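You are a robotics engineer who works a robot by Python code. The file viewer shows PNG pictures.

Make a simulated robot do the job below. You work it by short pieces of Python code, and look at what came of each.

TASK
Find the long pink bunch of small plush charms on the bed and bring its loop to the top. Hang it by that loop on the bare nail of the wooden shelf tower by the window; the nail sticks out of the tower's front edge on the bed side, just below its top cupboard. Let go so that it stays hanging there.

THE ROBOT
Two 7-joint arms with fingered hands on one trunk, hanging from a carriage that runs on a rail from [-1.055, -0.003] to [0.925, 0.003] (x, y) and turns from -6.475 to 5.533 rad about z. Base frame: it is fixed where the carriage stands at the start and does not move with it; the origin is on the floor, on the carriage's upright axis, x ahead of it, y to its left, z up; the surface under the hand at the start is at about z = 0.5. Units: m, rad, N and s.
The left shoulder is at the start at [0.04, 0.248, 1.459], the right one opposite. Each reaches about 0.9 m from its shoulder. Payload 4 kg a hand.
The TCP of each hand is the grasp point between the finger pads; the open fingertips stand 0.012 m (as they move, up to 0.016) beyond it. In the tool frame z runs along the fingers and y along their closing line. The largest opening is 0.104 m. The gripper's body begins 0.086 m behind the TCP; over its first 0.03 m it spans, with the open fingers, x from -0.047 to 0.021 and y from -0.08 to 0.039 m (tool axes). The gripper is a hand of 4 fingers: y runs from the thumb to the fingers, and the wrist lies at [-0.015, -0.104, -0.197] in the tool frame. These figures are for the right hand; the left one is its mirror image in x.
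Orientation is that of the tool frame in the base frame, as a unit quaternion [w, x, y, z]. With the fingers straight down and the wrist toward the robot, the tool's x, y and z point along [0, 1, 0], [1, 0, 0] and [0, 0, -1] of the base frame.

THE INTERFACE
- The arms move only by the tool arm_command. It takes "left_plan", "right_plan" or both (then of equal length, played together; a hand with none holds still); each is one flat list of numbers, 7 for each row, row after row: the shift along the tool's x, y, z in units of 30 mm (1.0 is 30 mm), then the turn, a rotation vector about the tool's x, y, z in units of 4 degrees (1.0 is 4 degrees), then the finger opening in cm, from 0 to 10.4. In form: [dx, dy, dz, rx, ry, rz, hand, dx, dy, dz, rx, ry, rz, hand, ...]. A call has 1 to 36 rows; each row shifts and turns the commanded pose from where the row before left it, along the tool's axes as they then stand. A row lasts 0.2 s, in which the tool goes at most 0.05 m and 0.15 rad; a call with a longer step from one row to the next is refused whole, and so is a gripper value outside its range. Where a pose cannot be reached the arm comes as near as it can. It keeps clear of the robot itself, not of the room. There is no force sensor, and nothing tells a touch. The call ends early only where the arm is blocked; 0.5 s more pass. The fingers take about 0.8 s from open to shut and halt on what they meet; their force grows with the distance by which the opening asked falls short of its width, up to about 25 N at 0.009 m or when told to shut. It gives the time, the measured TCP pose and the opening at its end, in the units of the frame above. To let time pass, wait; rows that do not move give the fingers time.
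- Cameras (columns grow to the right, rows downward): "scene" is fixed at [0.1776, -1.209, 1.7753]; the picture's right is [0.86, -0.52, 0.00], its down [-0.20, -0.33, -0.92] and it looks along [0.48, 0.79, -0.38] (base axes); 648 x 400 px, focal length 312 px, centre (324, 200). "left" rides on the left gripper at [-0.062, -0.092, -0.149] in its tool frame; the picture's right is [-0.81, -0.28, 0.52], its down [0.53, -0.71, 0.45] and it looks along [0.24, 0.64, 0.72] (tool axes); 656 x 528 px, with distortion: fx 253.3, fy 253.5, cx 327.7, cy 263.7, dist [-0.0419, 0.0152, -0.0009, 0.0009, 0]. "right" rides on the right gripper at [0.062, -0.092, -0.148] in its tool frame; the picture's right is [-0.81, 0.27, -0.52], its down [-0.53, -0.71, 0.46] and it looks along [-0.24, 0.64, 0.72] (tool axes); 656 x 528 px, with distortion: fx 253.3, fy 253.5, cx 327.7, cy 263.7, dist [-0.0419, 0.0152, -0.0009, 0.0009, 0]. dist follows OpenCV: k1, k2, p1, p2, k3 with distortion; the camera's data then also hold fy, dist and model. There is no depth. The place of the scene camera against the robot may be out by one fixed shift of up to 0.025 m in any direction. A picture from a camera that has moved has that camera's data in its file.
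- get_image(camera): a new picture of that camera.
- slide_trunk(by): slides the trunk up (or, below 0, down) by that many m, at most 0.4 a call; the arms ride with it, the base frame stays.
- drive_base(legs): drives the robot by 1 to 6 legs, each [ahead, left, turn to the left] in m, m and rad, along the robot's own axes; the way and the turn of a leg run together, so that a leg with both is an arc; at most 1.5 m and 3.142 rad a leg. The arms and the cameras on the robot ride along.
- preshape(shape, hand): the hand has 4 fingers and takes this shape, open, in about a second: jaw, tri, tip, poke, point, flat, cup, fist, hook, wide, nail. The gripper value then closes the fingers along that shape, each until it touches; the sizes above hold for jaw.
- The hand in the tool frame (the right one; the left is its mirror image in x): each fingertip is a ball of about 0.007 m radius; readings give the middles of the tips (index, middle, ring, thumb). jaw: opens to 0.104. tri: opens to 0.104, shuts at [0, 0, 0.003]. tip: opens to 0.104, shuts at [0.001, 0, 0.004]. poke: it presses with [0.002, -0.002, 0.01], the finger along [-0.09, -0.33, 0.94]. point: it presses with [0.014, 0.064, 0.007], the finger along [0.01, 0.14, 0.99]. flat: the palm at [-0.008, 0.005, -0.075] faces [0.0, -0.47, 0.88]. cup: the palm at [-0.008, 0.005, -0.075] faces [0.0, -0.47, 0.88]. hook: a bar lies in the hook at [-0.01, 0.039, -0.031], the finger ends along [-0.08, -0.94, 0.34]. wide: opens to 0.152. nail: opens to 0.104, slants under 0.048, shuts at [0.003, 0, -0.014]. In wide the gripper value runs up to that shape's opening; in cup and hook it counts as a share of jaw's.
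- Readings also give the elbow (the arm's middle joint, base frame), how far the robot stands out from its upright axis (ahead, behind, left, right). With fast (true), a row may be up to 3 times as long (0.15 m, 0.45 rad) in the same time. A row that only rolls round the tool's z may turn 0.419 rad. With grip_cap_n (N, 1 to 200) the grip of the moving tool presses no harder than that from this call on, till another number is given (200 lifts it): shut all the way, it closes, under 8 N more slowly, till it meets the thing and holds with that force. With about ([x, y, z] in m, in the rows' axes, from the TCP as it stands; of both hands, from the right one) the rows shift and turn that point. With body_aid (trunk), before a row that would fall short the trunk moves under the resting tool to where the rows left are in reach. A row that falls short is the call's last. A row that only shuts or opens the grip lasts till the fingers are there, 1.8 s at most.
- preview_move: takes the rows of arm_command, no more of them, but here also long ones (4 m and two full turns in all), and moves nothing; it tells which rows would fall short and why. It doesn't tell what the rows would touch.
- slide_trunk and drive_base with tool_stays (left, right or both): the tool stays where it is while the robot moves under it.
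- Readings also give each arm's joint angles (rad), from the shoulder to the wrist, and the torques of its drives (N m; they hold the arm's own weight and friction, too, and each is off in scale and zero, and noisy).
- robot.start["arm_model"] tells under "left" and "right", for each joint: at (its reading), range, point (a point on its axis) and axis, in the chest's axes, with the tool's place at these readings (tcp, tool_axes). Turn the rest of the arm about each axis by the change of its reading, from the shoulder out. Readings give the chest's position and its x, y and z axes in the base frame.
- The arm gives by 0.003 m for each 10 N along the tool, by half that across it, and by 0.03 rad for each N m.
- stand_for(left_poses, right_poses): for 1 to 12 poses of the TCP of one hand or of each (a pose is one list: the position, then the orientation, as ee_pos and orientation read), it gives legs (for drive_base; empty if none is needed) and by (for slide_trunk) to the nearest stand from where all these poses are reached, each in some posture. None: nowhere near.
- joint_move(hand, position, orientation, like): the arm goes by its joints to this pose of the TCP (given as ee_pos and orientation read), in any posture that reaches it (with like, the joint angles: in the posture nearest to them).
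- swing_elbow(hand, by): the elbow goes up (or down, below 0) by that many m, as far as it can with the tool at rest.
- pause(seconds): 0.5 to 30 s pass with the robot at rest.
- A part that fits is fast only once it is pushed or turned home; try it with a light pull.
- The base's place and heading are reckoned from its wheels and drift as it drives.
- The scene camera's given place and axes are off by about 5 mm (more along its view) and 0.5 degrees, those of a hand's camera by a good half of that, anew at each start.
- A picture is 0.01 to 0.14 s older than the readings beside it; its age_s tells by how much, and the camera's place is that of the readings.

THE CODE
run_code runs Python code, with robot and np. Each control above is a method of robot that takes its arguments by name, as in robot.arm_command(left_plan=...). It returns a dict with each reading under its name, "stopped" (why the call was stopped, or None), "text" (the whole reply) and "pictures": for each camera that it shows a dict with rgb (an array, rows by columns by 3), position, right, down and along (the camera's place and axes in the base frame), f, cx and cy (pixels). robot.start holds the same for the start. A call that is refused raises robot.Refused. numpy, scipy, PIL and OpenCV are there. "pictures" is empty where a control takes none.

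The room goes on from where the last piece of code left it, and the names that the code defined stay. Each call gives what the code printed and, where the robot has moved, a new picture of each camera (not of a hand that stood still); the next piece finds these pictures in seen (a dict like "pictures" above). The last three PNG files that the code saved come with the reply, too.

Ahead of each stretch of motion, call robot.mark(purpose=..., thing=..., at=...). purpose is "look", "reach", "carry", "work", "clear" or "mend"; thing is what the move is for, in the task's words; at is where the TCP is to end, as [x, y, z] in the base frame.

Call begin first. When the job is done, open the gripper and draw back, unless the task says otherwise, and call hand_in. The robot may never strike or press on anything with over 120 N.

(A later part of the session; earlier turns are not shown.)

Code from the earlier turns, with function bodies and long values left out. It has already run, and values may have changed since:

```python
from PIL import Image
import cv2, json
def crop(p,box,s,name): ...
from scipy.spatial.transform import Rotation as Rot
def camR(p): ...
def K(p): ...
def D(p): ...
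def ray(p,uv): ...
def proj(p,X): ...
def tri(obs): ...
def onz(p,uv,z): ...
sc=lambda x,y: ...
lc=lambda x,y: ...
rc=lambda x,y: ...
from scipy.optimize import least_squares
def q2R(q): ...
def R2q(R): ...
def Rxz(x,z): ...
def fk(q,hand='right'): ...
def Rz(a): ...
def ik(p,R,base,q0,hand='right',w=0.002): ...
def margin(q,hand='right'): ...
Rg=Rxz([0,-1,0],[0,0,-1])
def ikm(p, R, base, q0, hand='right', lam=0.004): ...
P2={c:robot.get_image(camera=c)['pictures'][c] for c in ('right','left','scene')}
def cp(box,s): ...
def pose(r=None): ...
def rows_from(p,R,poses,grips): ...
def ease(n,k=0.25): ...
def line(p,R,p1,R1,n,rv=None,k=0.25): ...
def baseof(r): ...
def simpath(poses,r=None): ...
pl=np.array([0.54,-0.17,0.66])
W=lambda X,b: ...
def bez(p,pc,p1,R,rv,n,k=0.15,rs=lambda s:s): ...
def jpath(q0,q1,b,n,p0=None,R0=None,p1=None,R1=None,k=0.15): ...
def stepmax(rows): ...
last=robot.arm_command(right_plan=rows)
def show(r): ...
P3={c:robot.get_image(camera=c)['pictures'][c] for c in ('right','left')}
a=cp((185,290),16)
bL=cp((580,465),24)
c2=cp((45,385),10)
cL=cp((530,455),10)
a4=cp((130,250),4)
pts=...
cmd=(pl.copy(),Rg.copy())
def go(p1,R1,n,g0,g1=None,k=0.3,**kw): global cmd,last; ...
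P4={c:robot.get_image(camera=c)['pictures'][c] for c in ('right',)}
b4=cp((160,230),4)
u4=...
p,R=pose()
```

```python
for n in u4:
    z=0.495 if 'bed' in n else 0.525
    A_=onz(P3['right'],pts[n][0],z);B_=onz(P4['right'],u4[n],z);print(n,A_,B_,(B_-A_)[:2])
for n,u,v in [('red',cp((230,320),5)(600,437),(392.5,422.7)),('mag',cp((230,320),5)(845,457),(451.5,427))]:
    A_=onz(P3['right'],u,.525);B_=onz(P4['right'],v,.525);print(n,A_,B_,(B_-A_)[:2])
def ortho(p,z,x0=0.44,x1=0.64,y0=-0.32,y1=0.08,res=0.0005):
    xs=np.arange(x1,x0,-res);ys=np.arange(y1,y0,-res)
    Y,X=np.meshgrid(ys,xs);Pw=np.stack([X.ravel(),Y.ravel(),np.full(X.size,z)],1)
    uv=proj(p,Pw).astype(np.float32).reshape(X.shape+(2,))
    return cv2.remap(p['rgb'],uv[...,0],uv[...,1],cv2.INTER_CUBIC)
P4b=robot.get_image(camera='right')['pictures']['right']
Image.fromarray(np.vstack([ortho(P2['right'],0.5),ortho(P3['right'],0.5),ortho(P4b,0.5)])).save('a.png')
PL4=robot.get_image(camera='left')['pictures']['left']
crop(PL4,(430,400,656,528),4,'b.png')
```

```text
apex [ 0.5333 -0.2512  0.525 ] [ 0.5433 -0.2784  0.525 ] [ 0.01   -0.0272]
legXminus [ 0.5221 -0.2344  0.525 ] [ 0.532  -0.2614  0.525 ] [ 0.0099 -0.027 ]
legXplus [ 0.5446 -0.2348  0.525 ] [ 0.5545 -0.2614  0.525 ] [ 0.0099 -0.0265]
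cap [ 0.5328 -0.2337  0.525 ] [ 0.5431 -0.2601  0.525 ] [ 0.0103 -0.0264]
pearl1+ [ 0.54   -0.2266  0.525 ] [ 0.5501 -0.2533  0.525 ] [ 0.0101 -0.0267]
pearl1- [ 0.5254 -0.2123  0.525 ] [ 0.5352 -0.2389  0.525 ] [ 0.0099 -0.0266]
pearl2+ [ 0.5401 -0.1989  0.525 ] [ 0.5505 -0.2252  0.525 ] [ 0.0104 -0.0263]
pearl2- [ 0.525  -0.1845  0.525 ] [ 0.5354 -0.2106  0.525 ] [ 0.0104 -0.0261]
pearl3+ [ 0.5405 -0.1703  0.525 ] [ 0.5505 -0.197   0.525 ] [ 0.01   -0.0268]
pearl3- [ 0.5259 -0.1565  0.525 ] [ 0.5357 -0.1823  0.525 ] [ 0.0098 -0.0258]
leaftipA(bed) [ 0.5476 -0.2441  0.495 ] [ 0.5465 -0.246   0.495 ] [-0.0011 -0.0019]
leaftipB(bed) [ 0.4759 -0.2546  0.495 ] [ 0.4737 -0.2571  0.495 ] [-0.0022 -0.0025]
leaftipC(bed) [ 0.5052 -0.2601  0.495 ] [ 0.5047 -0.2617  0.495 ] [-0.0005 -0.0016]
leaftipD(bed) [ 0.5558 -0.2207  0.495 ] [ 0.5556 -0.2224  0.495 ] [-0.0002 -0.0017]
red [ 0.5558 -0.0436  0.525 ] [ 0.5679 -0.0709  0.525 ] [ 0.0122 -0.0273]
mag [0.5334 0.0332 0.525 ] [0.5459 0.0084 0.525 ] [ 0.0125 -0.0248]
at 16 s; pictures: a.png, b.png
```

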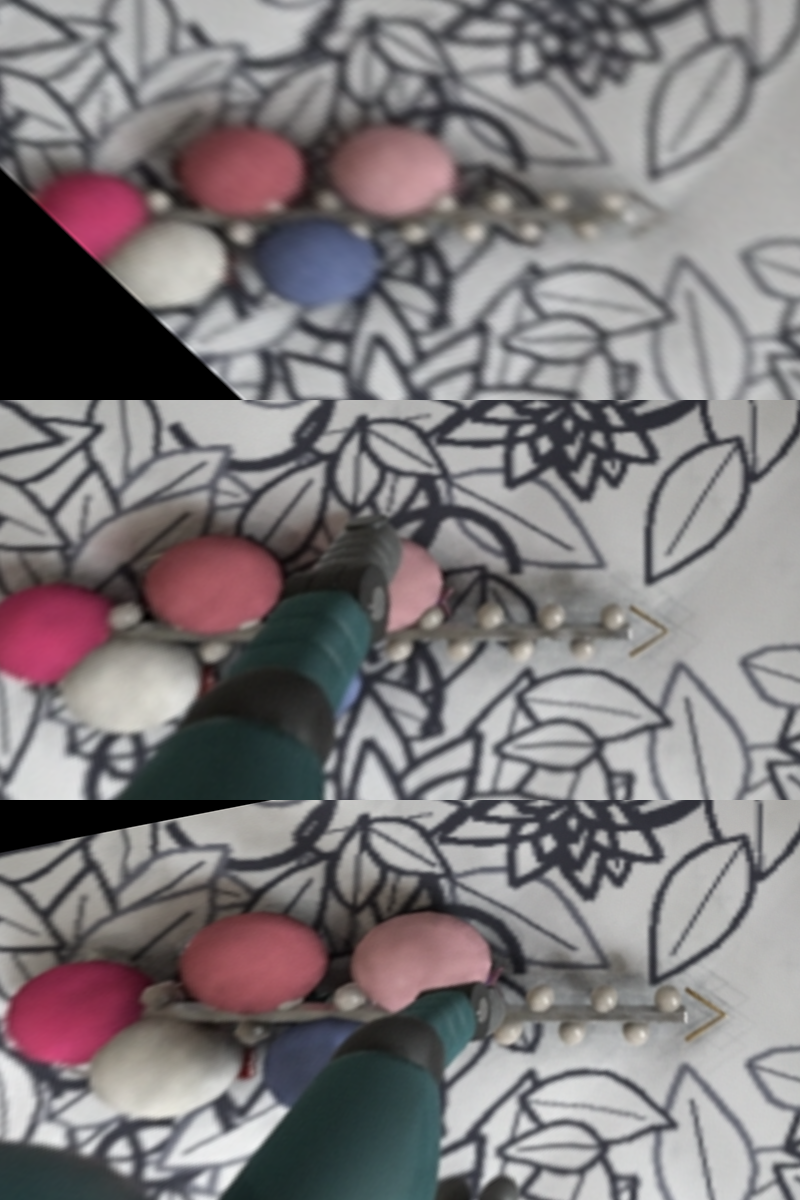

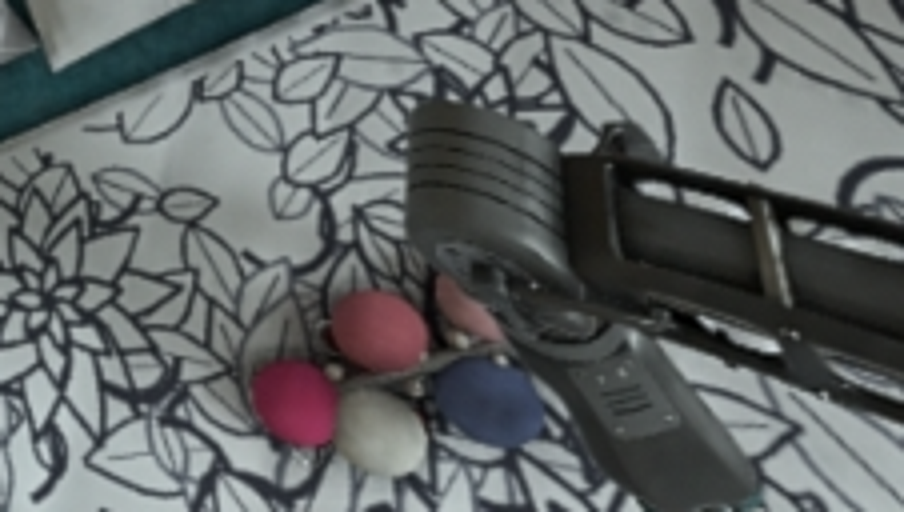

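```python
def gray(im): return cv2.cvtColor(im,cv2.COLOR_RGB2GRAY)
HM=np.zeros((528,656),np.uint8)
cv2.fillPoly(HM,[np.array([[656,195],[540,225],[410,188],[375,200],[315,255],[318,300],[325,330],[275,395],[290,425],[420,350],[480,400],[500,460],[560,528],[656,528]])],255)
def bedmatch(pa,pb,z=0.5,box=(0.25,0.72,-0.5,0.1),res=0.001):
    x0,x1,y0,y1=box
    A_=ortho(pa,z,*box,res);B_=ortho(pb,z,*box,res)
    def msk(p):
        q=dict(p);q['rgb']=255-HM;return ortho(q,z,*box,res)>250
    m=(msk(pa)&msk(pb)).astype(np.uint8)
    xs=np.arange(x1,x0,-res);ys=np.arange(y1,y0,-res);Y,X=np.meshgrid(ys,xs)
    m[(X>0.465)&(X<0.61)&(Y>-0.29)]=0
    m=cv2.erode(m,np.ones((21,21)))
    def nrm(i):
        g=gray(i).astype(np.float32);g=cv2.GaussianBlur(g,(0,0),1.2);mu=cv2.GaussianBlur(g,(0,0),15);return np.clip(128+200*(g-mu)/(mu+10),0,255).astype(np.uint8)
    ga,gb=nrm(A_),nrm(B_)
    f=cv2.goodFeaturesToTrack(ga,300,0.05,10,mask=m,blockSize=7)
    g,st,er=cv2.calcOpticalFlowPyrLK(ga,gb,f,None,winSize=(21,21),maxLevel=2)
    f2,st2,_=cv2.calcOpticalFlowPyrLK(gb,ga,g,None,winSize=(21,21),maxLevel=2)
    ok=(st[:,0]>0)&(np.linalg.norm(f2-f,axis=2)[:,0]<0.3)
    tw=lambda f:np.c_[x1-f[:,0,1]*res,y1-f[:,0,0]*res,np.full(len(f),z)]
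    return proj(pa,tw(f[ok])),proj(pb,tw(g[ok]))
def adj(p,d):
    q=dict(p);Rr=Rot.from_rotvec(d[3:]).as_matrix()@camR(p);q['position']=p['position']+d[:3];q['right'],q['down'],q['along']=Rr.T;return q
def rays(p,uv):
    x=cv2.undistortPoints(np.array(uv,float).reshape(-1,1,2),K(p),D(p))[:,0];d=np.c_[x,np.ones(len(x))]@camR(p).T;return d/np.linalg.norm(d,axis=1)[:,None]
def onzs(p,uv,z):
    d=rays(p,uv);return p['position']+d*((z-p['position'][2])/d[:,2])[:,None]
views=[P2['right'],P3['right'],P4['right']]
M={(1,2):bedmatch(views[1],views[2]),(0,1):bedmatch(views[0],views[1])}
print({k:len(v[0]) for k,v in M.items()})
def mount(p,m):
    return adj(p,np.r_[camR(p)@m[:3],camR(p)@m[3:]])
def vs(x): return [adj(mount(v,x[1:7]),x[7+6*i:13+6*i]) for i,v in enumerate(views)]
def f(x):
    V=vs(x);res=[]
    for (i,j),(ua,ub) in M.items():
        res.append(((proj(V[i],onzs(V[j],ub,x[0]))-ua)/0.4).ravel())
    pr=np.r_[x[1:4]/0.002,x[4:7]/0.004,(x[7:].reshape(-1,6)/np.array([.001]*3+[.003]*3)).ravel()]
    return np.r_[np.concatenate(res),pr]
sol=least_squares(f,np.r_[0.5,np.zeros(24)],loss='soft_l1',x_scale=0.001)
x=sol.x;print('bed',x[0],'mount',x[1:7]);print(x[7:].reshape(-1,6),np.median(np.abs(f(x))))
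V=vs(x)
names=[n for n in u4 if 'bed' not in n]
U3=np.array([pts[n][0] for n in names]+[cp((230,320),5)(600,437),cp((230,320),5)(845,457)]);U4=np.array([u4[n] for n in names]+[(392.5,422.7),(451.5,427)])
for z in (0.51,0.515,0.52,0.525,0.53,0.535):
    d=(onzs(V[2],U4,z)-onzs(V[1],U3,z))[:,:2];print(z,d.mean(0),d.std(0)*1000,d[:10].std(0)*1000)
```

```text
{(1, 2): 198, (0, 1): 188}
bed 0.5074660750507456 mount [-0.     -0.0002  0.0001 -0.0003 -0.0012  0.0003]
[[ 0.      0.     -0.     -0.0002 -0.001   0.0007]
 [ 0.0004 -0.0012  0.0003 -0.0007 -0.0002  0.0005]
 [-0.0004  0.0012 -0.0003  0.     -0.0012 -0.0012]] 0.3408855642755171
0.51 [ 0.0091 -0.023 ] [1.1434 2.1503] [0.3055 0.9509]
0.515 [ 0.0095 -0.0232] [1.0809 1.5447] [0.2673 0.73  ]
0.52 [ 0.0098 -0.0234] [1.0216 0.978 ] [0.2378 0.5207]
0.525 [ 0.0101 -0.0237] [0.966  0.5786] [0.2206 0.3448]
0.53 [ 0.0104 -0.0239] [0.915  0.7219] [0.2184 0.276 ]
0.535 [ 0.0107 -0.0242] [0.8692 1.2311] [0.2318 0.3782]
at 16 s; pictures: none, as the robot has not moved
```

```python
pgr=np.array([0.5438,-0.211,0.5265])
robot.mark(purpose="reach",thing="pink bunch of plush charms",at=[float(v) for v in pgr])
path=bez(cmd[0],[0.5438,-0.211,0.565],pgr,Rg,[0,0,0],6,k=0.3)
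last=robot.arm_command(right_plan=rows_from(cmd[0],cmd[1],path,[4.8,4.6,4.4,4.2,4.2,4.2]));cmd=(pgr.copy(),Rg.copy());show(last)
P5=robot.get_image(camera='right')['pictures']['right']
crop(P5,(180,210,420,430),4,'a.png')
```

```text
stopped None p [0.5439, -0.2106, 0.5272] q [0.0, 0.707, -0.707, 0.001] w 0.042
j [0.202, 0.691, -1.119, 1.625, -2.11, 1.546, 0.815] el [0.4563, -0.4328, 0.8986] chest [0.3477, 0.0004, 1.1589] [0.3452, 0.002, 0.003]
tips [[0.0055, 0.0276, 0.0042], [-0.0112, 0.0278, 0.0034], [-0.0269, 0.0291, 0.0007], [-0.0002, -0.0291, 0.0029]]
at 18 s; pictures: scene, right, a.png
```

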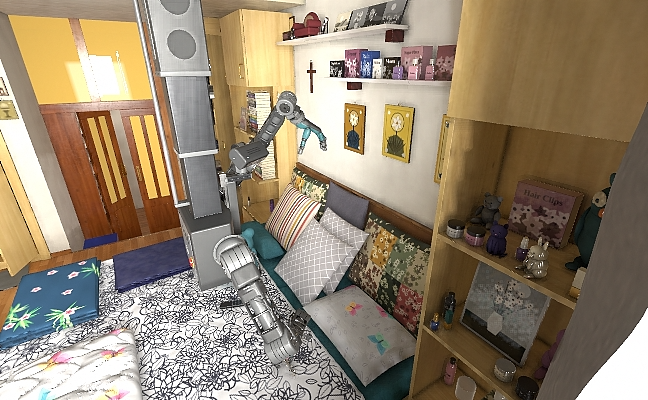

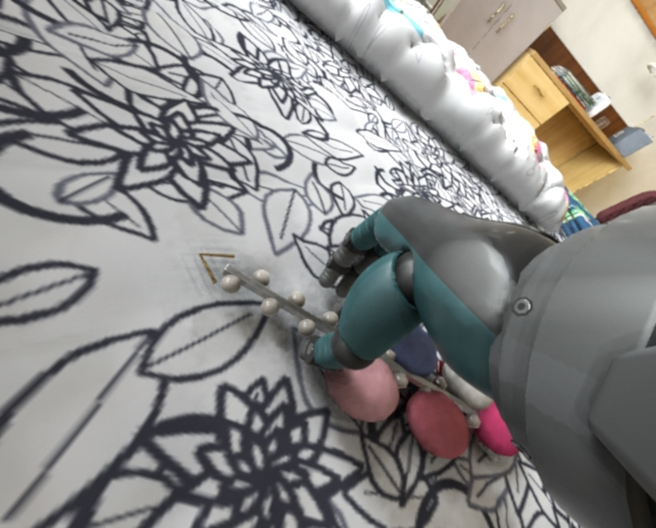

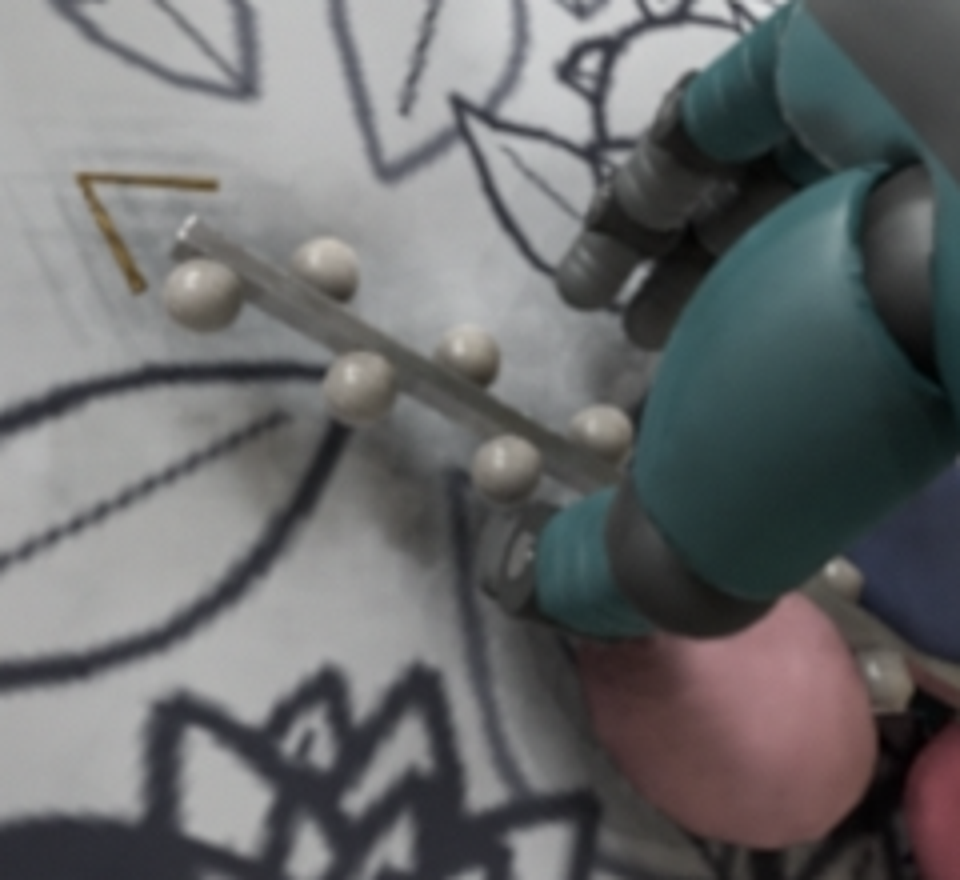

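```python
b5=cp((180,210),4)
u5={'apex':b5(80,177),'legXminus':b5(218,186),'legXplus':b5(139,293),'cap':b5(190,235),'pearl1+':b5(203,294),'pearl1-':b5(326,269),'pearl2+':b5(361,387),'pearl2-':b5(468,355),'pearl3+':b5(506,467),'pearl3-':b5(601,435),
'leaftipB(bed)':b5(455,96),'leaftipC(bed)':b5(388,180),'leaftipD(bed)':b5(453,473)}
p,R=pose()
for n in u5:
    X,e=tri([(P5,u5[n]),(P4['right'],u4[n])]);print(n,X,e,R.T@(X-p),onz(P5,u5[n],0.527))
print('tcp',(proj(P5,p)+.5-[180,210])*4)
for t in last['right_fingertips']: print((np.array(proj(P5,p+R@t))+.5-[180,210])*4)
Image.fromarray(np.vstack([ortho(P4b,0.507),ortho(P5,0.507)])).save('a.png')
```

```text
apex [ 0.5529 -0.2893  0.535 ] [array([24. ,  4.9]), array([-20.9,  -3.2])] [ 0.0787 -0.009  -0.0076] [ 0.554  -0.3031  0.527 ]
legXminus [ 0.5178 -0.2762  0.4906] [array([15. ,  6.5]), array([-13.7,  -5.3])] [0.0656 0.0262 0.0366] [ 0.5425 -0.2859  0.527 ]
legXplus [ 0.5435 -0.2766  0.4861] [array([17.1,  5.6]), array([-15.4,  -4.5])] [0.0659 0.0005 0.0412] [ 0.5656 -0.2859  0.527 ]
cap [ 0.5329 -0.2746  0.4951] [array([16.4,  6.5]), array([-14.8,  -5.3])] [0.0639 0.011  0.0321] [ 0.5529 -0.2849  0.527 ]
pearl1+ [ 0.53   -0.2673  0.469 ] [array([14.1,  6.3]), array([-12.8,  -5.3])] [0.0566 0.014  0.0583] [ 0.5605 -0.2782  0.527 ]
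pearl1- [ 0.5002 -0.2472  0.4506] [array([10.1,  6.8]), array([-9.3, -6. ])] [0.0365 0.0438 0.0766] [ 0.5454 -0.2641  0.527 ]
pearl2+ [ 0.4958 -0.2186  0.3903] [array([5.7, 6. ]), array([-5.3, -5.5])] [0.0078 0.0483 0.1369] [ 0.5607 -0.2498  0.527 ]
pearl2- [ 0.479  -0.1973  0.4101] [array([5.1, 6. ]), array([-4.8, -5.6])] [-0.0134  0.0651  0.117 ] [ 0.5455 -0.2358  0.527 ]
pearl3+ [ 0.4903 -0.1648  0.3789] [array([2.8, 5. ]), array([-2.6, -4.7])] [-0.046   0.0538  0.1482] [ 0.5603 -0.222   0.527 ]
pearl3- [ 0.4759 -0.147   0.4036] [array([2.6, 4.8]), array([-2.3, -4.5])] [-0.0638  0.0682  0.1234] [ 0.5456 -0.2073  0.527 ]
leaftipB(bed) [ 0.4864 -0.2576  0.5153] [array([0.7, 1.5]), array([-0.7, -1.3])] [0.047  0.0575 0.0119] [ 0.4964 -0.2598  0.527 ]
leaftipC(bed) [ 0.5157 -0.2613  0.5167] [array([0.5, 1.1]), array([-0.4, -1. ])] [0.0506 0.0282 0.0105] [ 0.5228 -0.2627  0.527 ]
leaftipD(bed) [ 0.5602 -0.2253  0.5129] [array([0.4, 1.6]), array([-0.3, -1.5])] [ 0.0146 -0.0163  0.0144] [ 0.5658 -0.2301  0.527 ]
tcp [589.1563 417.7579]
[594.8005 294.5222]
[663.7895 334.767 ]
[733.2389 363.5849]
[531.4077 571.979 ]
at 18 s; pictures: a.png
```

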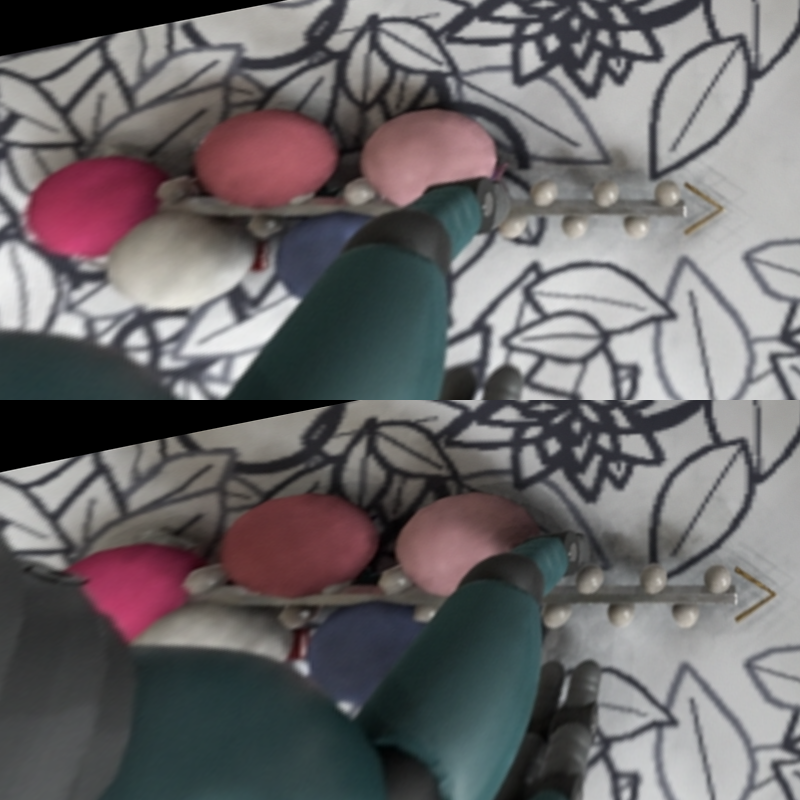

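```python
views=[P2['right'],P3['right'],P4['right'],P5]
def bedmatch2(pa,pb):
    ua,ub=bedmatch(pa,pb,z=0.507)
    X=onzs(pa,ua,0.507);ok=~((X[:,0]>0.46)&(X[:,0]<0.63)&(X[:,1]>-0.33));return ua[ok],ub[ok]
M={k:bedmatch2(views[k[0]],views[k[1]]) for k in [(0,1),(1,2),(2,3),(1,3)]}
sol=least_squares(f,np.r_[0.5,np.zeros(30)],loss='soft_l1',x_scale=0.001)
x=sol.x;print('bed',x[0],'mount',x[1:7]);print(x[7:].reshape(-1,6),np.median(np.abs(f(x))))
V=vs(x)
U5=np.array([u5[n] for n in names])
for z in (0.52,0.525,0.528,0.531,0.535,0.54):
    d=(onzs(V[3],U5,z)-onzs(V[1],U3[:10],z))[:,:2];d2=(onzs(V[3],U5,z)-onzs(V[2],U4[:10],z))[:,:2];print(z,d.mean(0),d.std(0)*1000,d2.mean(0),d2.std(0)*1000)
rr=robot.get_image(camera='right');P5b=rr['pictures']['right'];print(rr.get('time'),last['time'])
print(np.abs(P5b['rgb'][230:420,180:480].astype(float)-P5['rgb'][230:420,180:480]).mean())
crop(P5b,(180,210,420,430),4,'a.png')
```

```text
bed 0.5079098063194345 mount [ 0.0004 -0.      0.0003 -0.001  -0.0021  0.0011]
[[ 0.     -0.0001 -0.0001 -0.0012 -0.0015  0.0009]
 [-0.0002 -0.0018  0.0007 -0.0017 -0.0007  0.0009]
 [-0.0007  0.0002  0.0003 -0.     -0.0013 -0.0009]
 [ 0.0011  0.0011 -0.0013 -0.0006 -0.0003 -0.0012]] 0.5216341058776663
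0.52 [ 0.0202 -0.0476] [0.4413 0.778 ] [ 0.0109 -0.0238] [0.4182 0.3025]
0.525 [ 0.0212 -0.0476] [0.3684 0.3955] [ 0.0116 -0.0239] [0.3829 0.1903]
0.528 [ 0.0218 -0.0477] [0.3399 0.3299] [ 0.0119 -0.0239] [0.3662 0.2479]
0.531 [ 0.0224 -0.0477] [0.3267 0.4771] [ 0.0123 -0.024 ] [0.3533 0.3612]
0.535 [ 0.0232 -0.0478] [0.3357 0.8029] [ 0.0128 -0.0241] [0.3429 0.5392]
0.54 [ 0.0241 -0.0478] [0.3855 1.2577] [ 0.0135 -0.0241] [0.3416 0.7749]
None 17.7
1.3311637426900584
at 18 s; pictures: a.png
```

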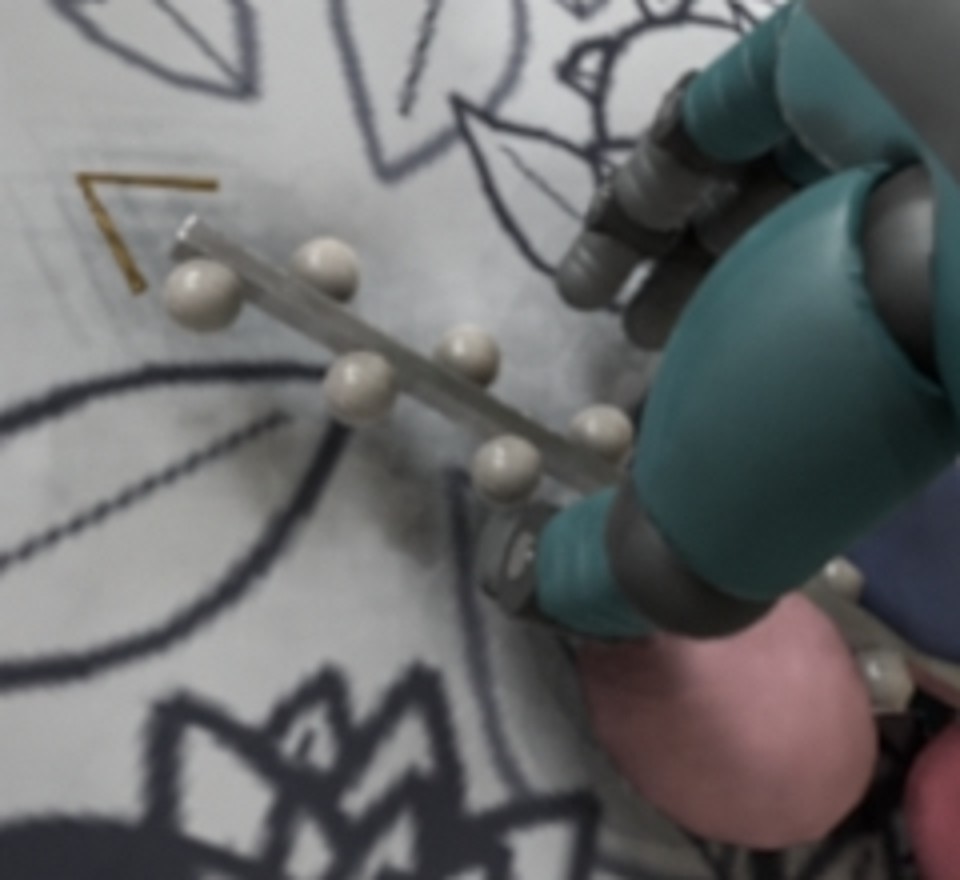

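```python
pgr=np.array([0.5532,-0.2108,0.527])
robot.mark(purpose="reach",thing="pink bunch of plush charms",at=[float(v) for v in pgr])
path=[(cmd[0]*0.4+pgr*0.6,Rg),(pgr,Rg),(pgr,Rg),(pgr,Rg),(pgr,Rg)]
last=robot.arm_command(right_plan=rows_from(cmd[0],cmd[1],path,[3.8,3.0,2.0,0.0,0.0]));cmd=(pgr.copy(),Rg.copy());show(last)
P6=robot.get_image(camera='right')['pictures']['right']
crop(P6,(180,210,420,430),4,'a.png')
```

```text
stopped None p [0.5526, -0.2114, 0.5261] q [0.0, 0.708, -0.706, 0.002] w 0.0105
j [0.22, 0.679, -1.115, 1.604, -2.101, 1.557, 0.803] el [0.4567, -0.4324, 0.8973] chest [0.3476, 0.0004, 1.1589] [0.3452, 0.002, 0.003]
tips [[0.0045, 0.0083, 0.0017], [-0.0095, 0.0091, 0.0022], [-0.0279, 0.0096, 0.0001], [0.0015, -0.0039, -0.0004]]
at 20 s; pictures: scene, right, a.png
```

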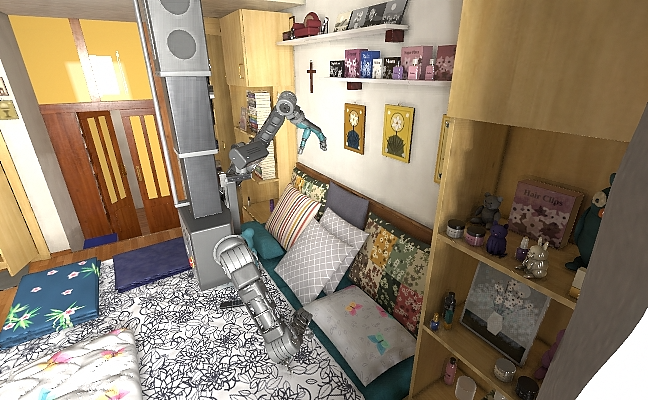

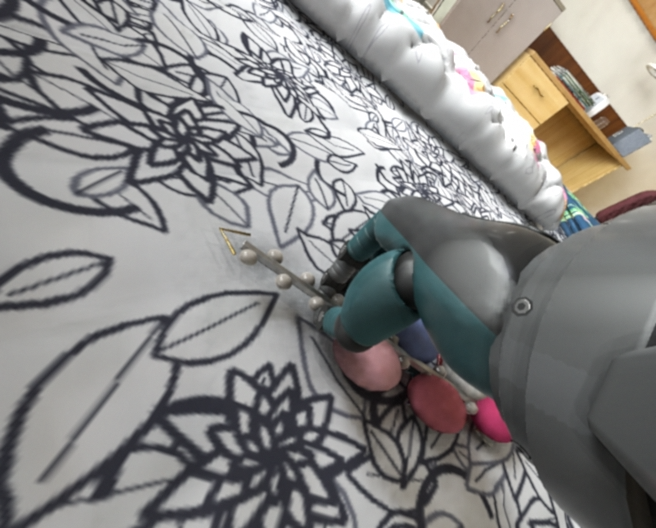

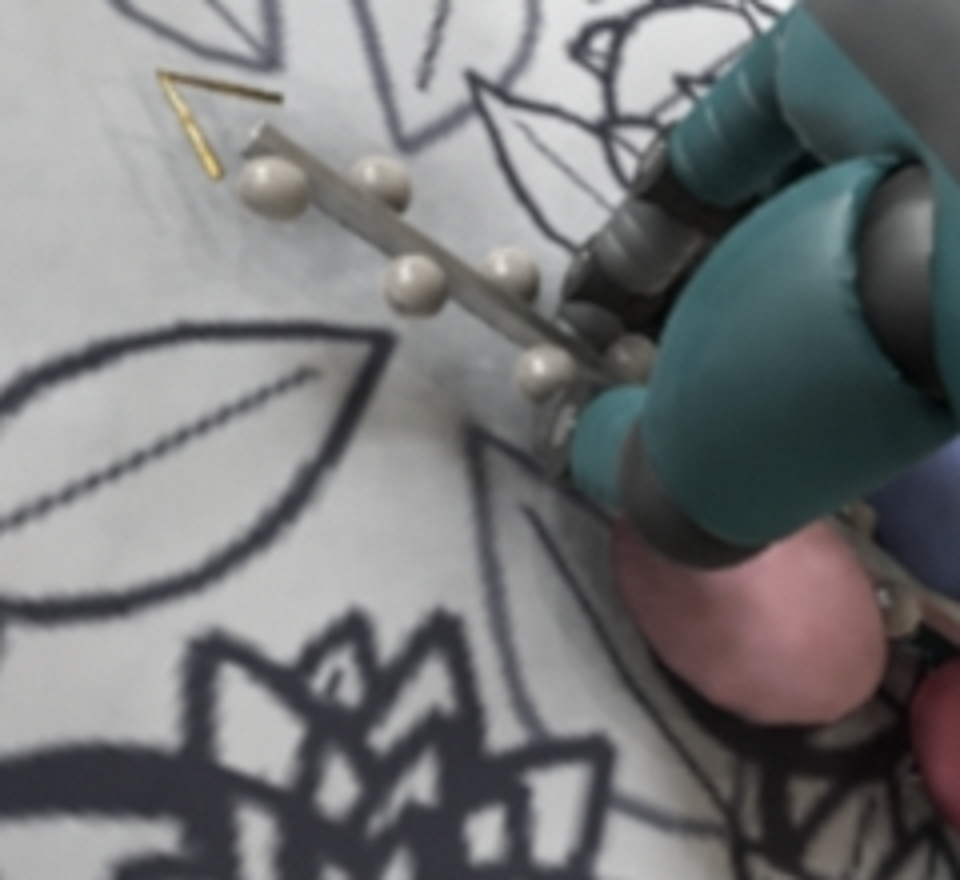

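```python
def tool_cam(p,r):
    t,R=pose(r);q=dict(p);q['position']=R.T@(p['position']-t)
    for k in('right','down','along'):q[k]=R.T@p[k]
    return q
CT=tool_cam(P6,last);print(CT['position'],camR(CT))
# object model: origin at the loop's apex; x toward the loop, y toward the fingers' side, z = tool z at the grasp
X5=onzs(V[3],U5,0.527);X4=onzs(V[2],U4[:10],0.527)
OM=((X5-X5[0])+(X4-X4[0]))/2@Rg
for n,o_ in zip(names,OM):print(n,o_*1000)
u6=np.array([b5(*v) for v in [(162,74),(283,99),(218,177),(260,140),(273,187),(381,184),(415,284),(510,277),(545,374),(632,360)]])
def fitpose(cam,uv,model,x0=np.array([0.092,0,0,0,0,0.])):
    ff=lambda x:(proj(cam,x[:3]+Rot.from_rotvec(x[3:]).apply(model))-uv).ravel()
    s=least_squares(ff,x0,x_scale=[.001]*3+[.01]*3);cov=np.linalg.inv(s.jac.T@s.jac)*0.3**2
    return s.x,np.round(s.fun.reshape(-1,2),1),np.sqrt(np.diag(cov))
x6,e6,sd=fitpose(CT,u6,OM);print(x6,np.degrees(x6[3:]),e6.tolist(),sd)
print('rod at TCP',x6[:3]+Rot.from_rotvec(x6[3:]).apply([-0.092,0,0]))
crop(P6,(290,250,400,360),8,'a.png')
```

```text
[ 0.0616 -0.0935 -0.1499] [[-0.8092 -0.5335 -0.2463]
 [ 0.2741 -0.7135  0.6447]
 [-0.5196  0.4542  0.7237]]
apex [0. 0. 0.]
legXminus [-16.993   11.2166   0.    ]
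legXplus [-16.9445 -11.3351   0.    ]
cap [-18.0944   0.6078   0.    ]
pearl1+ [-24.7865  -6.6446   0.    ]
pearl1- [-38.9186   8.149    0.    ]
pearl2+ [-52.7424  -7.0308   0.    ]
pearl2- [-66.902    7.9294   0.    ]
pearl3+ [-80.4492  -6.8815   0.    ]
pearl3- [-94.9761   7.6651   0.    ]
[ 0.0902  0.009  -0.006   0.1414  0.0107  0.0528] [8.1021 0.6126 3.0225] [[0.2, 0.1], [0.2, 0.4], [-0.4, -0.2], [-0.1, -0.5], [0.0, 0.1], [0.1, 0.1], [-0.1, 0.4], [-0.1, -0.6], [0.5, 0.2], [-0.4, -0.0]] [0.0001 0.0004 0.0006 0.0126 0.0076 0.0058]
rod at TCP [-0.0016  0.0041 -0.0054]
at 20 s; pictures: a.png
```

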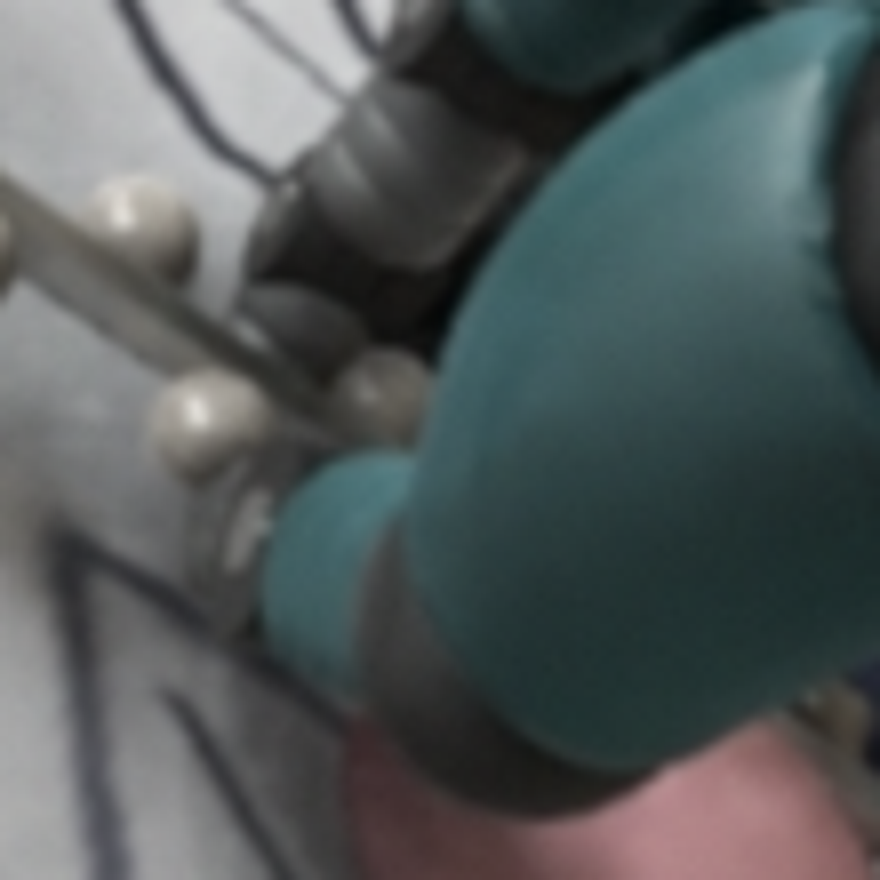

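```python
NH=np.array([0.939,-0.6166,1.6385])
xo=x6.copy()
def objpts(p,R,xo): 
    Ro=Rot.from_rotvec(xo[3:]).as_matrix();return p+R@xo[:3],p+R@(xo[:3]+Ro@[-0.315,0,0])
tl=np.radians(6)
Rh=Rot.from_rotvec([0,tl,0]).as_matrix()@Rxz([0,0,1],[1,0,0])@Rot.from_rotvec([0,0,-xo[5]]).as_matrix()
hole=xo[:3]+Rot.from_rotvec(xo[3:]).apply([-0.0105,0,0])
pH=NH+[-0.09,0,0]-Rh@hole;print(pH,objpts(pH,Rh,xo))
b=baseof(last);q0=np.array(last['right_joint angles'])
p1=cmd[0]+[0,0,0.08];R1=Rot.from_rotvec([-np.radians(12),0,0]).as_matrix()@Rg
print(objpts(p1,R1,xo))
q1,e=ik(p1,R1,b,q0);print(q1,e)
qE,e=ikm(pH,Rh,b,np.array([2.29,1.2,-1.47,1.37,-2.47,1.12,-0.93]));print(qE,e)
print(ikm(pH+[0.11,0,0],Rh,b,qE))
path=jpath(q1,qE,b,36,p1,R1,pH,Rh)
for pp,RR in path[::3]:
    A_,E_=objpts(pp,RR,xo);print(pp.round(2),'apex',A_.round(2),'end',E_.round(2),'x',RR[:,0].round(2),'z',RR[:,2].round(2),'cam',(pp+RR@[0.062,-0.092,-0.148]).round(2))
```

```text
[ 0.8466 -0.6124  1.5582] (array([ 0.85  , -0.6166,  1.6489]), array([ 0.8193, -0.6164,  1.3355]))
(array([ 0.5442, -0.2978,  0.6317]), array([0.561 , 0.0094, 0.5641]))
[ 0.2698  0.6981 -1.1247  1.833  -2.1279  1.8252  1.1093] 1.0921973923976308e-05
[ 2.3063  1.2565 -1.2406  1.4684 -2.4106  1.3563 -1.2105] 3.9057076225172904e-05
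(array([ 2.3696,  1.0381, -1.5285,  1.1318, -2.394 ,  1.1199, -1.1176]), np.float64(3.318951776012299e-05))
min rows 26.459907601823794
[ 0.56 -0.21  0.61] apex [ 0.55 -0.3   0.63] end [0.57 0.01 0.57] x [ 0.01 -0.98  0.2 ] z [ 0.02 -0.2  -0.98] cam [ 0.65 -0.24  0.77]
[ 0.63 -0.23  0.62] apex [ 0.63 -0.32  0.64] end [ 0.63 -0.01  0.59] x [ 0.07 -0.98  0.17] z [ 0.15 -0.16 -0.98] cam [ 0.71 -0.26  0.79]
[ 0.75 -0.26  0.67] apex [ 0.75 -0.35  0.68] end [ 0.71 -0.04  0.64] x [ 0.2  -0.97  0.17] z [ 0.34 -0.09 -0.94] cam [ 0.79 -0.29  0.84]
[ 0.84 -0.29  0.73] apex [ 0.86 -0.38  0.75] end [ 0.78 -0.08  0.69] x [ 0.31 -0.93  0.21] z [ 0.5  -0.03 -0.86] cam [ 0.86 -0.31  0.92]
[ 0.92 -0.33  0.82] apex [ 0.95 -0.41  0.85] end [ 0.84 -0.13  0.76] x [ 0.41 -0.86  0.31] z [ 0.64  0.02 -0.77] cam [ 0.92 -0.34  1.  ]
[ 0.98 -0.36  0.92] apex [ 1.02 -0.44  0.96] end [ 0.88 -0.18  0.83] x [ 0.46 -0.77  0.44] z [ 0.74  0.07 -0.67] cam [ 0.95 -0.36  1.1 ]
[ 1.02 -0.4   1.03] apex [ 1.06 -0.47  1.08] end [ 0.91 -0.25  0.91] x [ 0.48 -0.66  0.58] z [ 0.82  0.1  -0.56] cam [ 0.96 -0.39  1.21]
[ 1.04 -0.44  1.15] apex [ 1.07 -0.5   1.21] end [ 0.93 -0.31  1.  ] x [ 0.45 -0.54  0.71] z [ 0.88  0.11 -0.46] cam [ 0.95 -0.41  1.31]
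[ 1.02 -0.48  1.27] apex [ 1.05 -0.52  1.34] end [ 0.93 -0.38  1.08] x [ 0.38 -0.4   0.83] z [ 0.92  0.11 -0.37] cam [ 0.92 -0.44  1.41]
[ 0.99 -0.52  1.38] apex [ 1.01 -0.55  1.46] end [ 0.92 -0.46  1.17] x [ 0.29 -0.25  0.92] z [ 0.96  0.1  -0.28] cam [ 0.86 -0.46  1.5 ]
[ 0.93 -0.57  1.47] apex [ 0.94 -0.58  1.56] end [ 0.88 -0.54  1.26] x [ 0.2  -0.1   0.98] z [ 0.98  0.06 -0.19] cam [ 0.79 -0.49  1.57]
[ 0.87 -0.6   1.54] apex [ 0.87 -0.61  1.63] end [ 0.83 -0.6   1.32] x [0.12 0.02 0.99] z [ 0.99  0.01 -0.12] cam [ 0.73 -0.51  1.62]
at 20 s; pictures: none, as the robot has not moved
```

```python
robot.mark(purpose="carry",thing="pink bunch of plush charms",at=[float(v) for v in pH])
p1=cmd[0]+[0.01,-0.005,0.10];R1=Rot.from_rotvec([-np.radians(15),0,0]).as_matrix()@Rg
go(p1,R1,7,0.0,k=0.4)
P7=robot.get_image(camera='right')['pictures']['right']
crop(P7,(180,210,420,430),4,'a.png')
```

```text
stopped None p [0.5638, -0.216, 0.6288] q [-0.094, -0.699, 0.702, -0.092] w 0.0028
j [0.4, 0.723, -1.232, 1.852, -2.039, 1.838, 1.194] el [0.4979, -0.4412, 0.9204] chest [0.3475, 0.0004, 1.1594] [0.3452, 0.002, 0.003]
tips [[0.006, 0.0027, 0.001], [-0.01, 0.0045, 0.0028], [-0.0277, 0.0073, 0.0009], [-0.001, 0.0002, -0.0015]]
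at 22 s; pictures: scene, right, a.png
```

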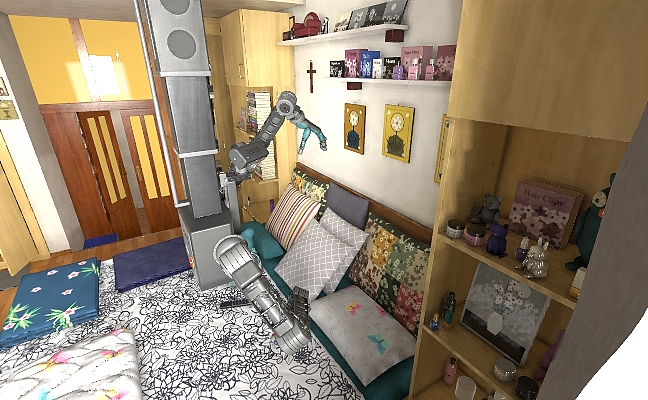

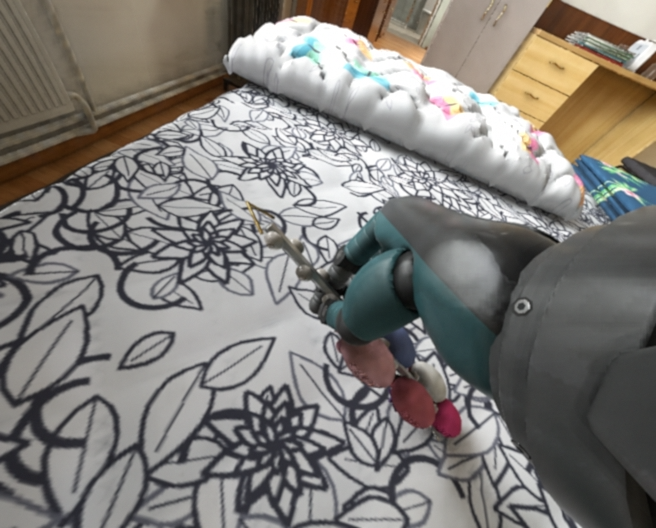

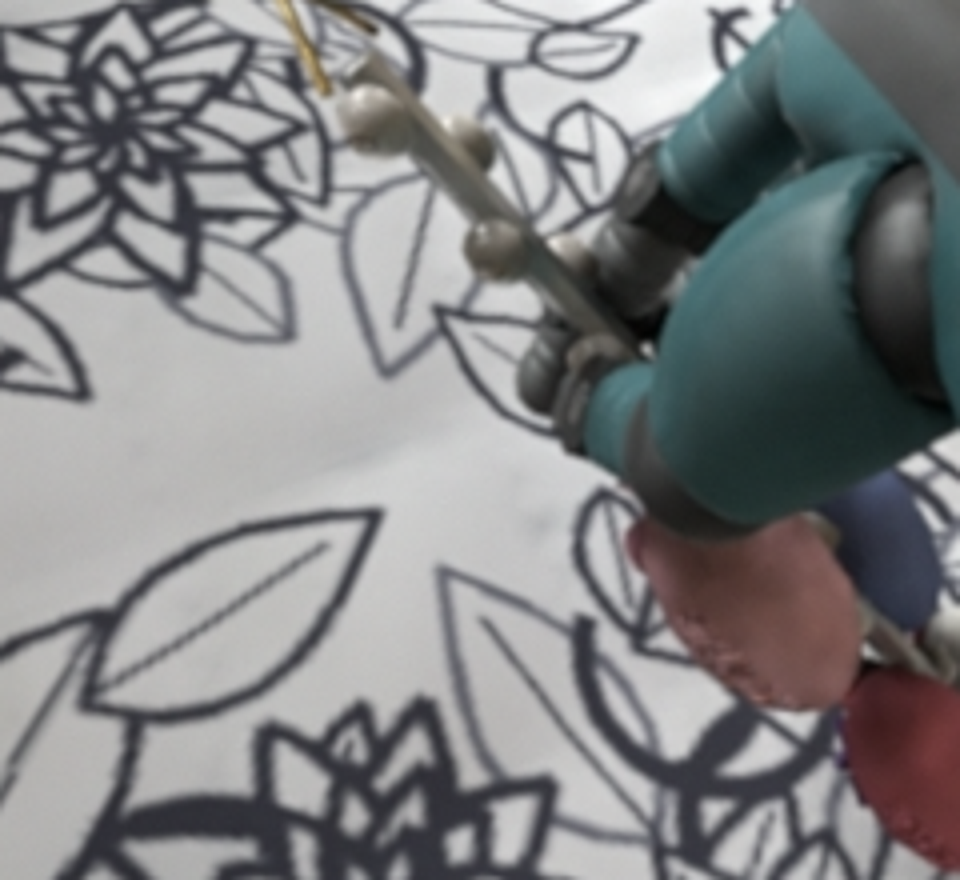

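```python
crop(P7,(230,190,360,330),7,'a.png')
crop(P7,(320,310,490,460),6,'b.png')
PL7=robot.get_image(camera='left')['pictures']['left']
crop(PL7,(430,400,656,528),4,'c.png')
```

```text
at 22 s; pictures: a.png, b.png, c.png
```

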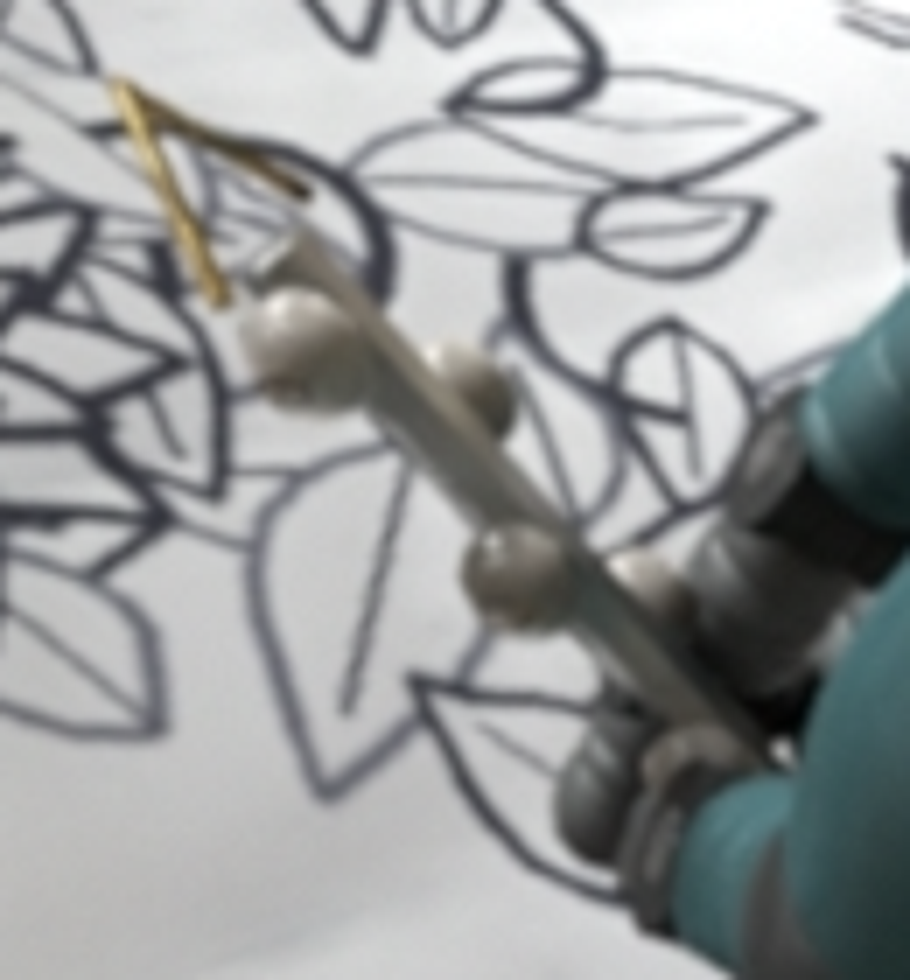

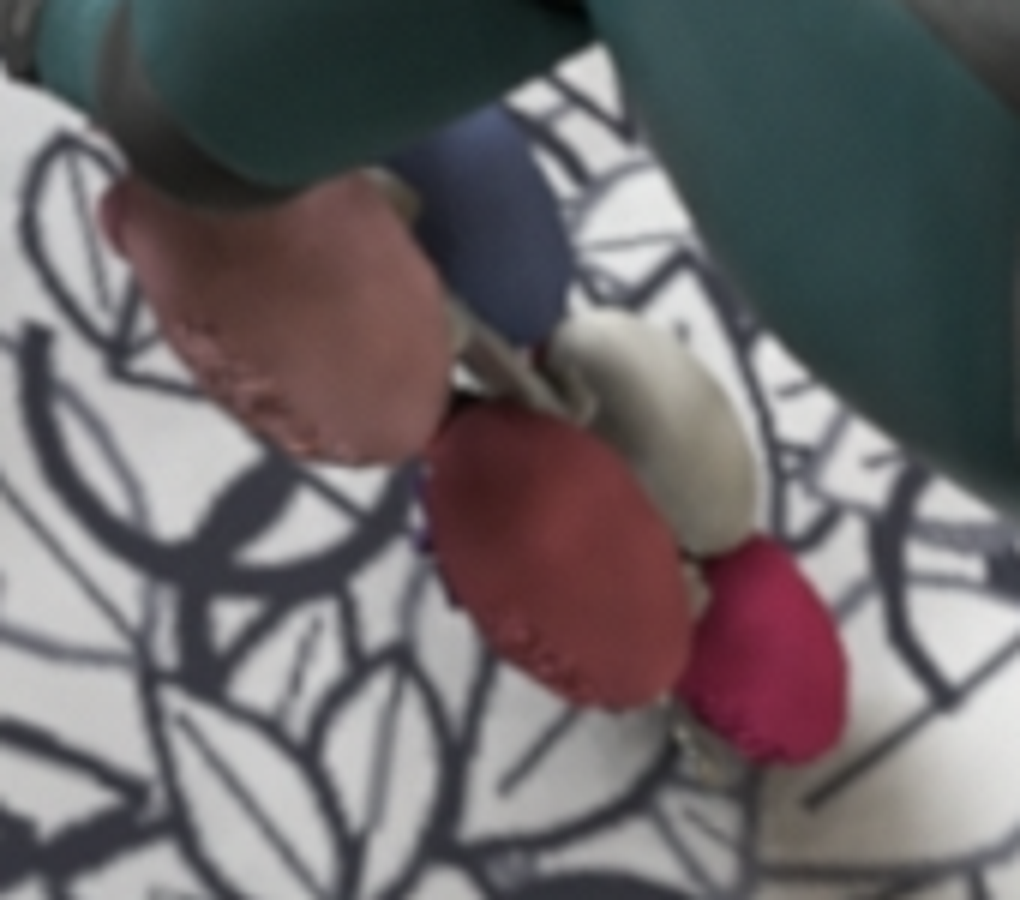

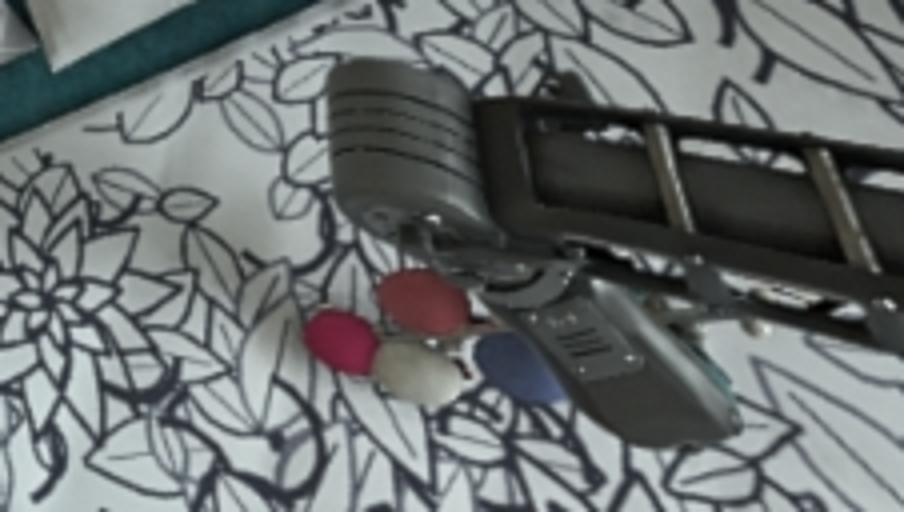

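```python
a7=cp((230,190),7);bb=cp((320,310),6)
# charm centres in the model, from the view before the grasp
ap4=onz(V[2],u4['apex'],0.527)
balls={n:(onz(V[2],u,0.527)-ap4)@Rg for n,u in [('pink',(326,391)),('red',(392.5,422.7)),('mag',(451.5,427)),('white',(425,388.5))]}
print(balls)
u7=np.array([a7(*v) for v in [(118,82),(308,195),(222,305),(283,258),(305,348),(466,392),(519,577),(643,598)]]+[bb(562,555),bb(762,652)])
mod7=np.vstack([OM[:8],balls['red'],balls['mag']])
x7,e7,sd=fitpose(CT,u7,mod7,np.array([0.09,0.01,-0.02,0.5,0.2,0]));print(x7,np.degrees(x7[3:]),e7.tolist(),sd)
Ro=Rot.from_rotvec(x7[3:]).as_matrix();print(Ro)
p,R=pose()
for s in (0.06,0.08,0.09,0.1,0.12,0.285,0.315): print(s,x7[:3]+Ro@[-s,0,0],p+R@(x7[:3]+Ro@[-s,0,0]))
print(tri([(P7,bb(762,652)),(PL7,(430+342/4-.5,400+342/4-.5))]))
print(last['right_joint torques'])
```

```text
{'pink': array([-0.1325, -0.0254,  0.    ]), 'red': array([-0.2052, -0.0247,  0.    ]), 'mag': array([-0.2833, -0.0032,  0.    ]), 'white': array([-0.2435,  0.0202,  0.    ])}
[ 0.0819  0.013  -0.036   0.2351  0.3074  0.0215] [13.4676 17.6111  1.2333] [[1.4, 1.9], [0.1, -0.7], [0.3, 1.3], [-0.4, -0.5], [0.4, 0.7], [-1.3, -1.8], [-0.4, -0.2], [-0.9, -2.9], [1.5, 3.2], [-1.1, -1.6]] [0.0001 0.0004 0.0005 0.0082 0.0019 0.0023]
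[[ 0.9531  0.0147  0.3022]
 [ 0.0567  0.9725 -0.2259]
 [-0.2972  0.2325  0.9261]]
0.06 [ 0.0247  0.0096 -0.0181] [ 0.5541 -0.2351  0.6528]
0.08 [ 0.0057  0.0085 -0.0122] [ 0.5553 -0.2183  0.6421]
0.09 [-0.0039  0.0079 -0.0092] [ 0.5559 -0.2098  0.6367]
0.1 [-0.0134  0.0074 -0.0062] [ 0.5565 -0.2014  0.6313]
0.12 [-0.0325  0.0062 -0.0003] [ 0.5577 -0.1846  0.6206]
0.285 [-0.1897 -0.0031  0.0488] [ 0.5675 -0.0456  0.5322]
0.315 [-0.2183 -0.0048  0.0577] [ 0.5693 -0.0203  0.5162]
(array([ 0.5667, -0.05  ,  0.5343]), [array([-1. , -6.3]), array([-2.1, -2.4])])
[7.82, 1.49, 3.18, 5.76, 0.81, 0.24, -0.12]
at 22 s; pictures: none, as the robot has not moved
```

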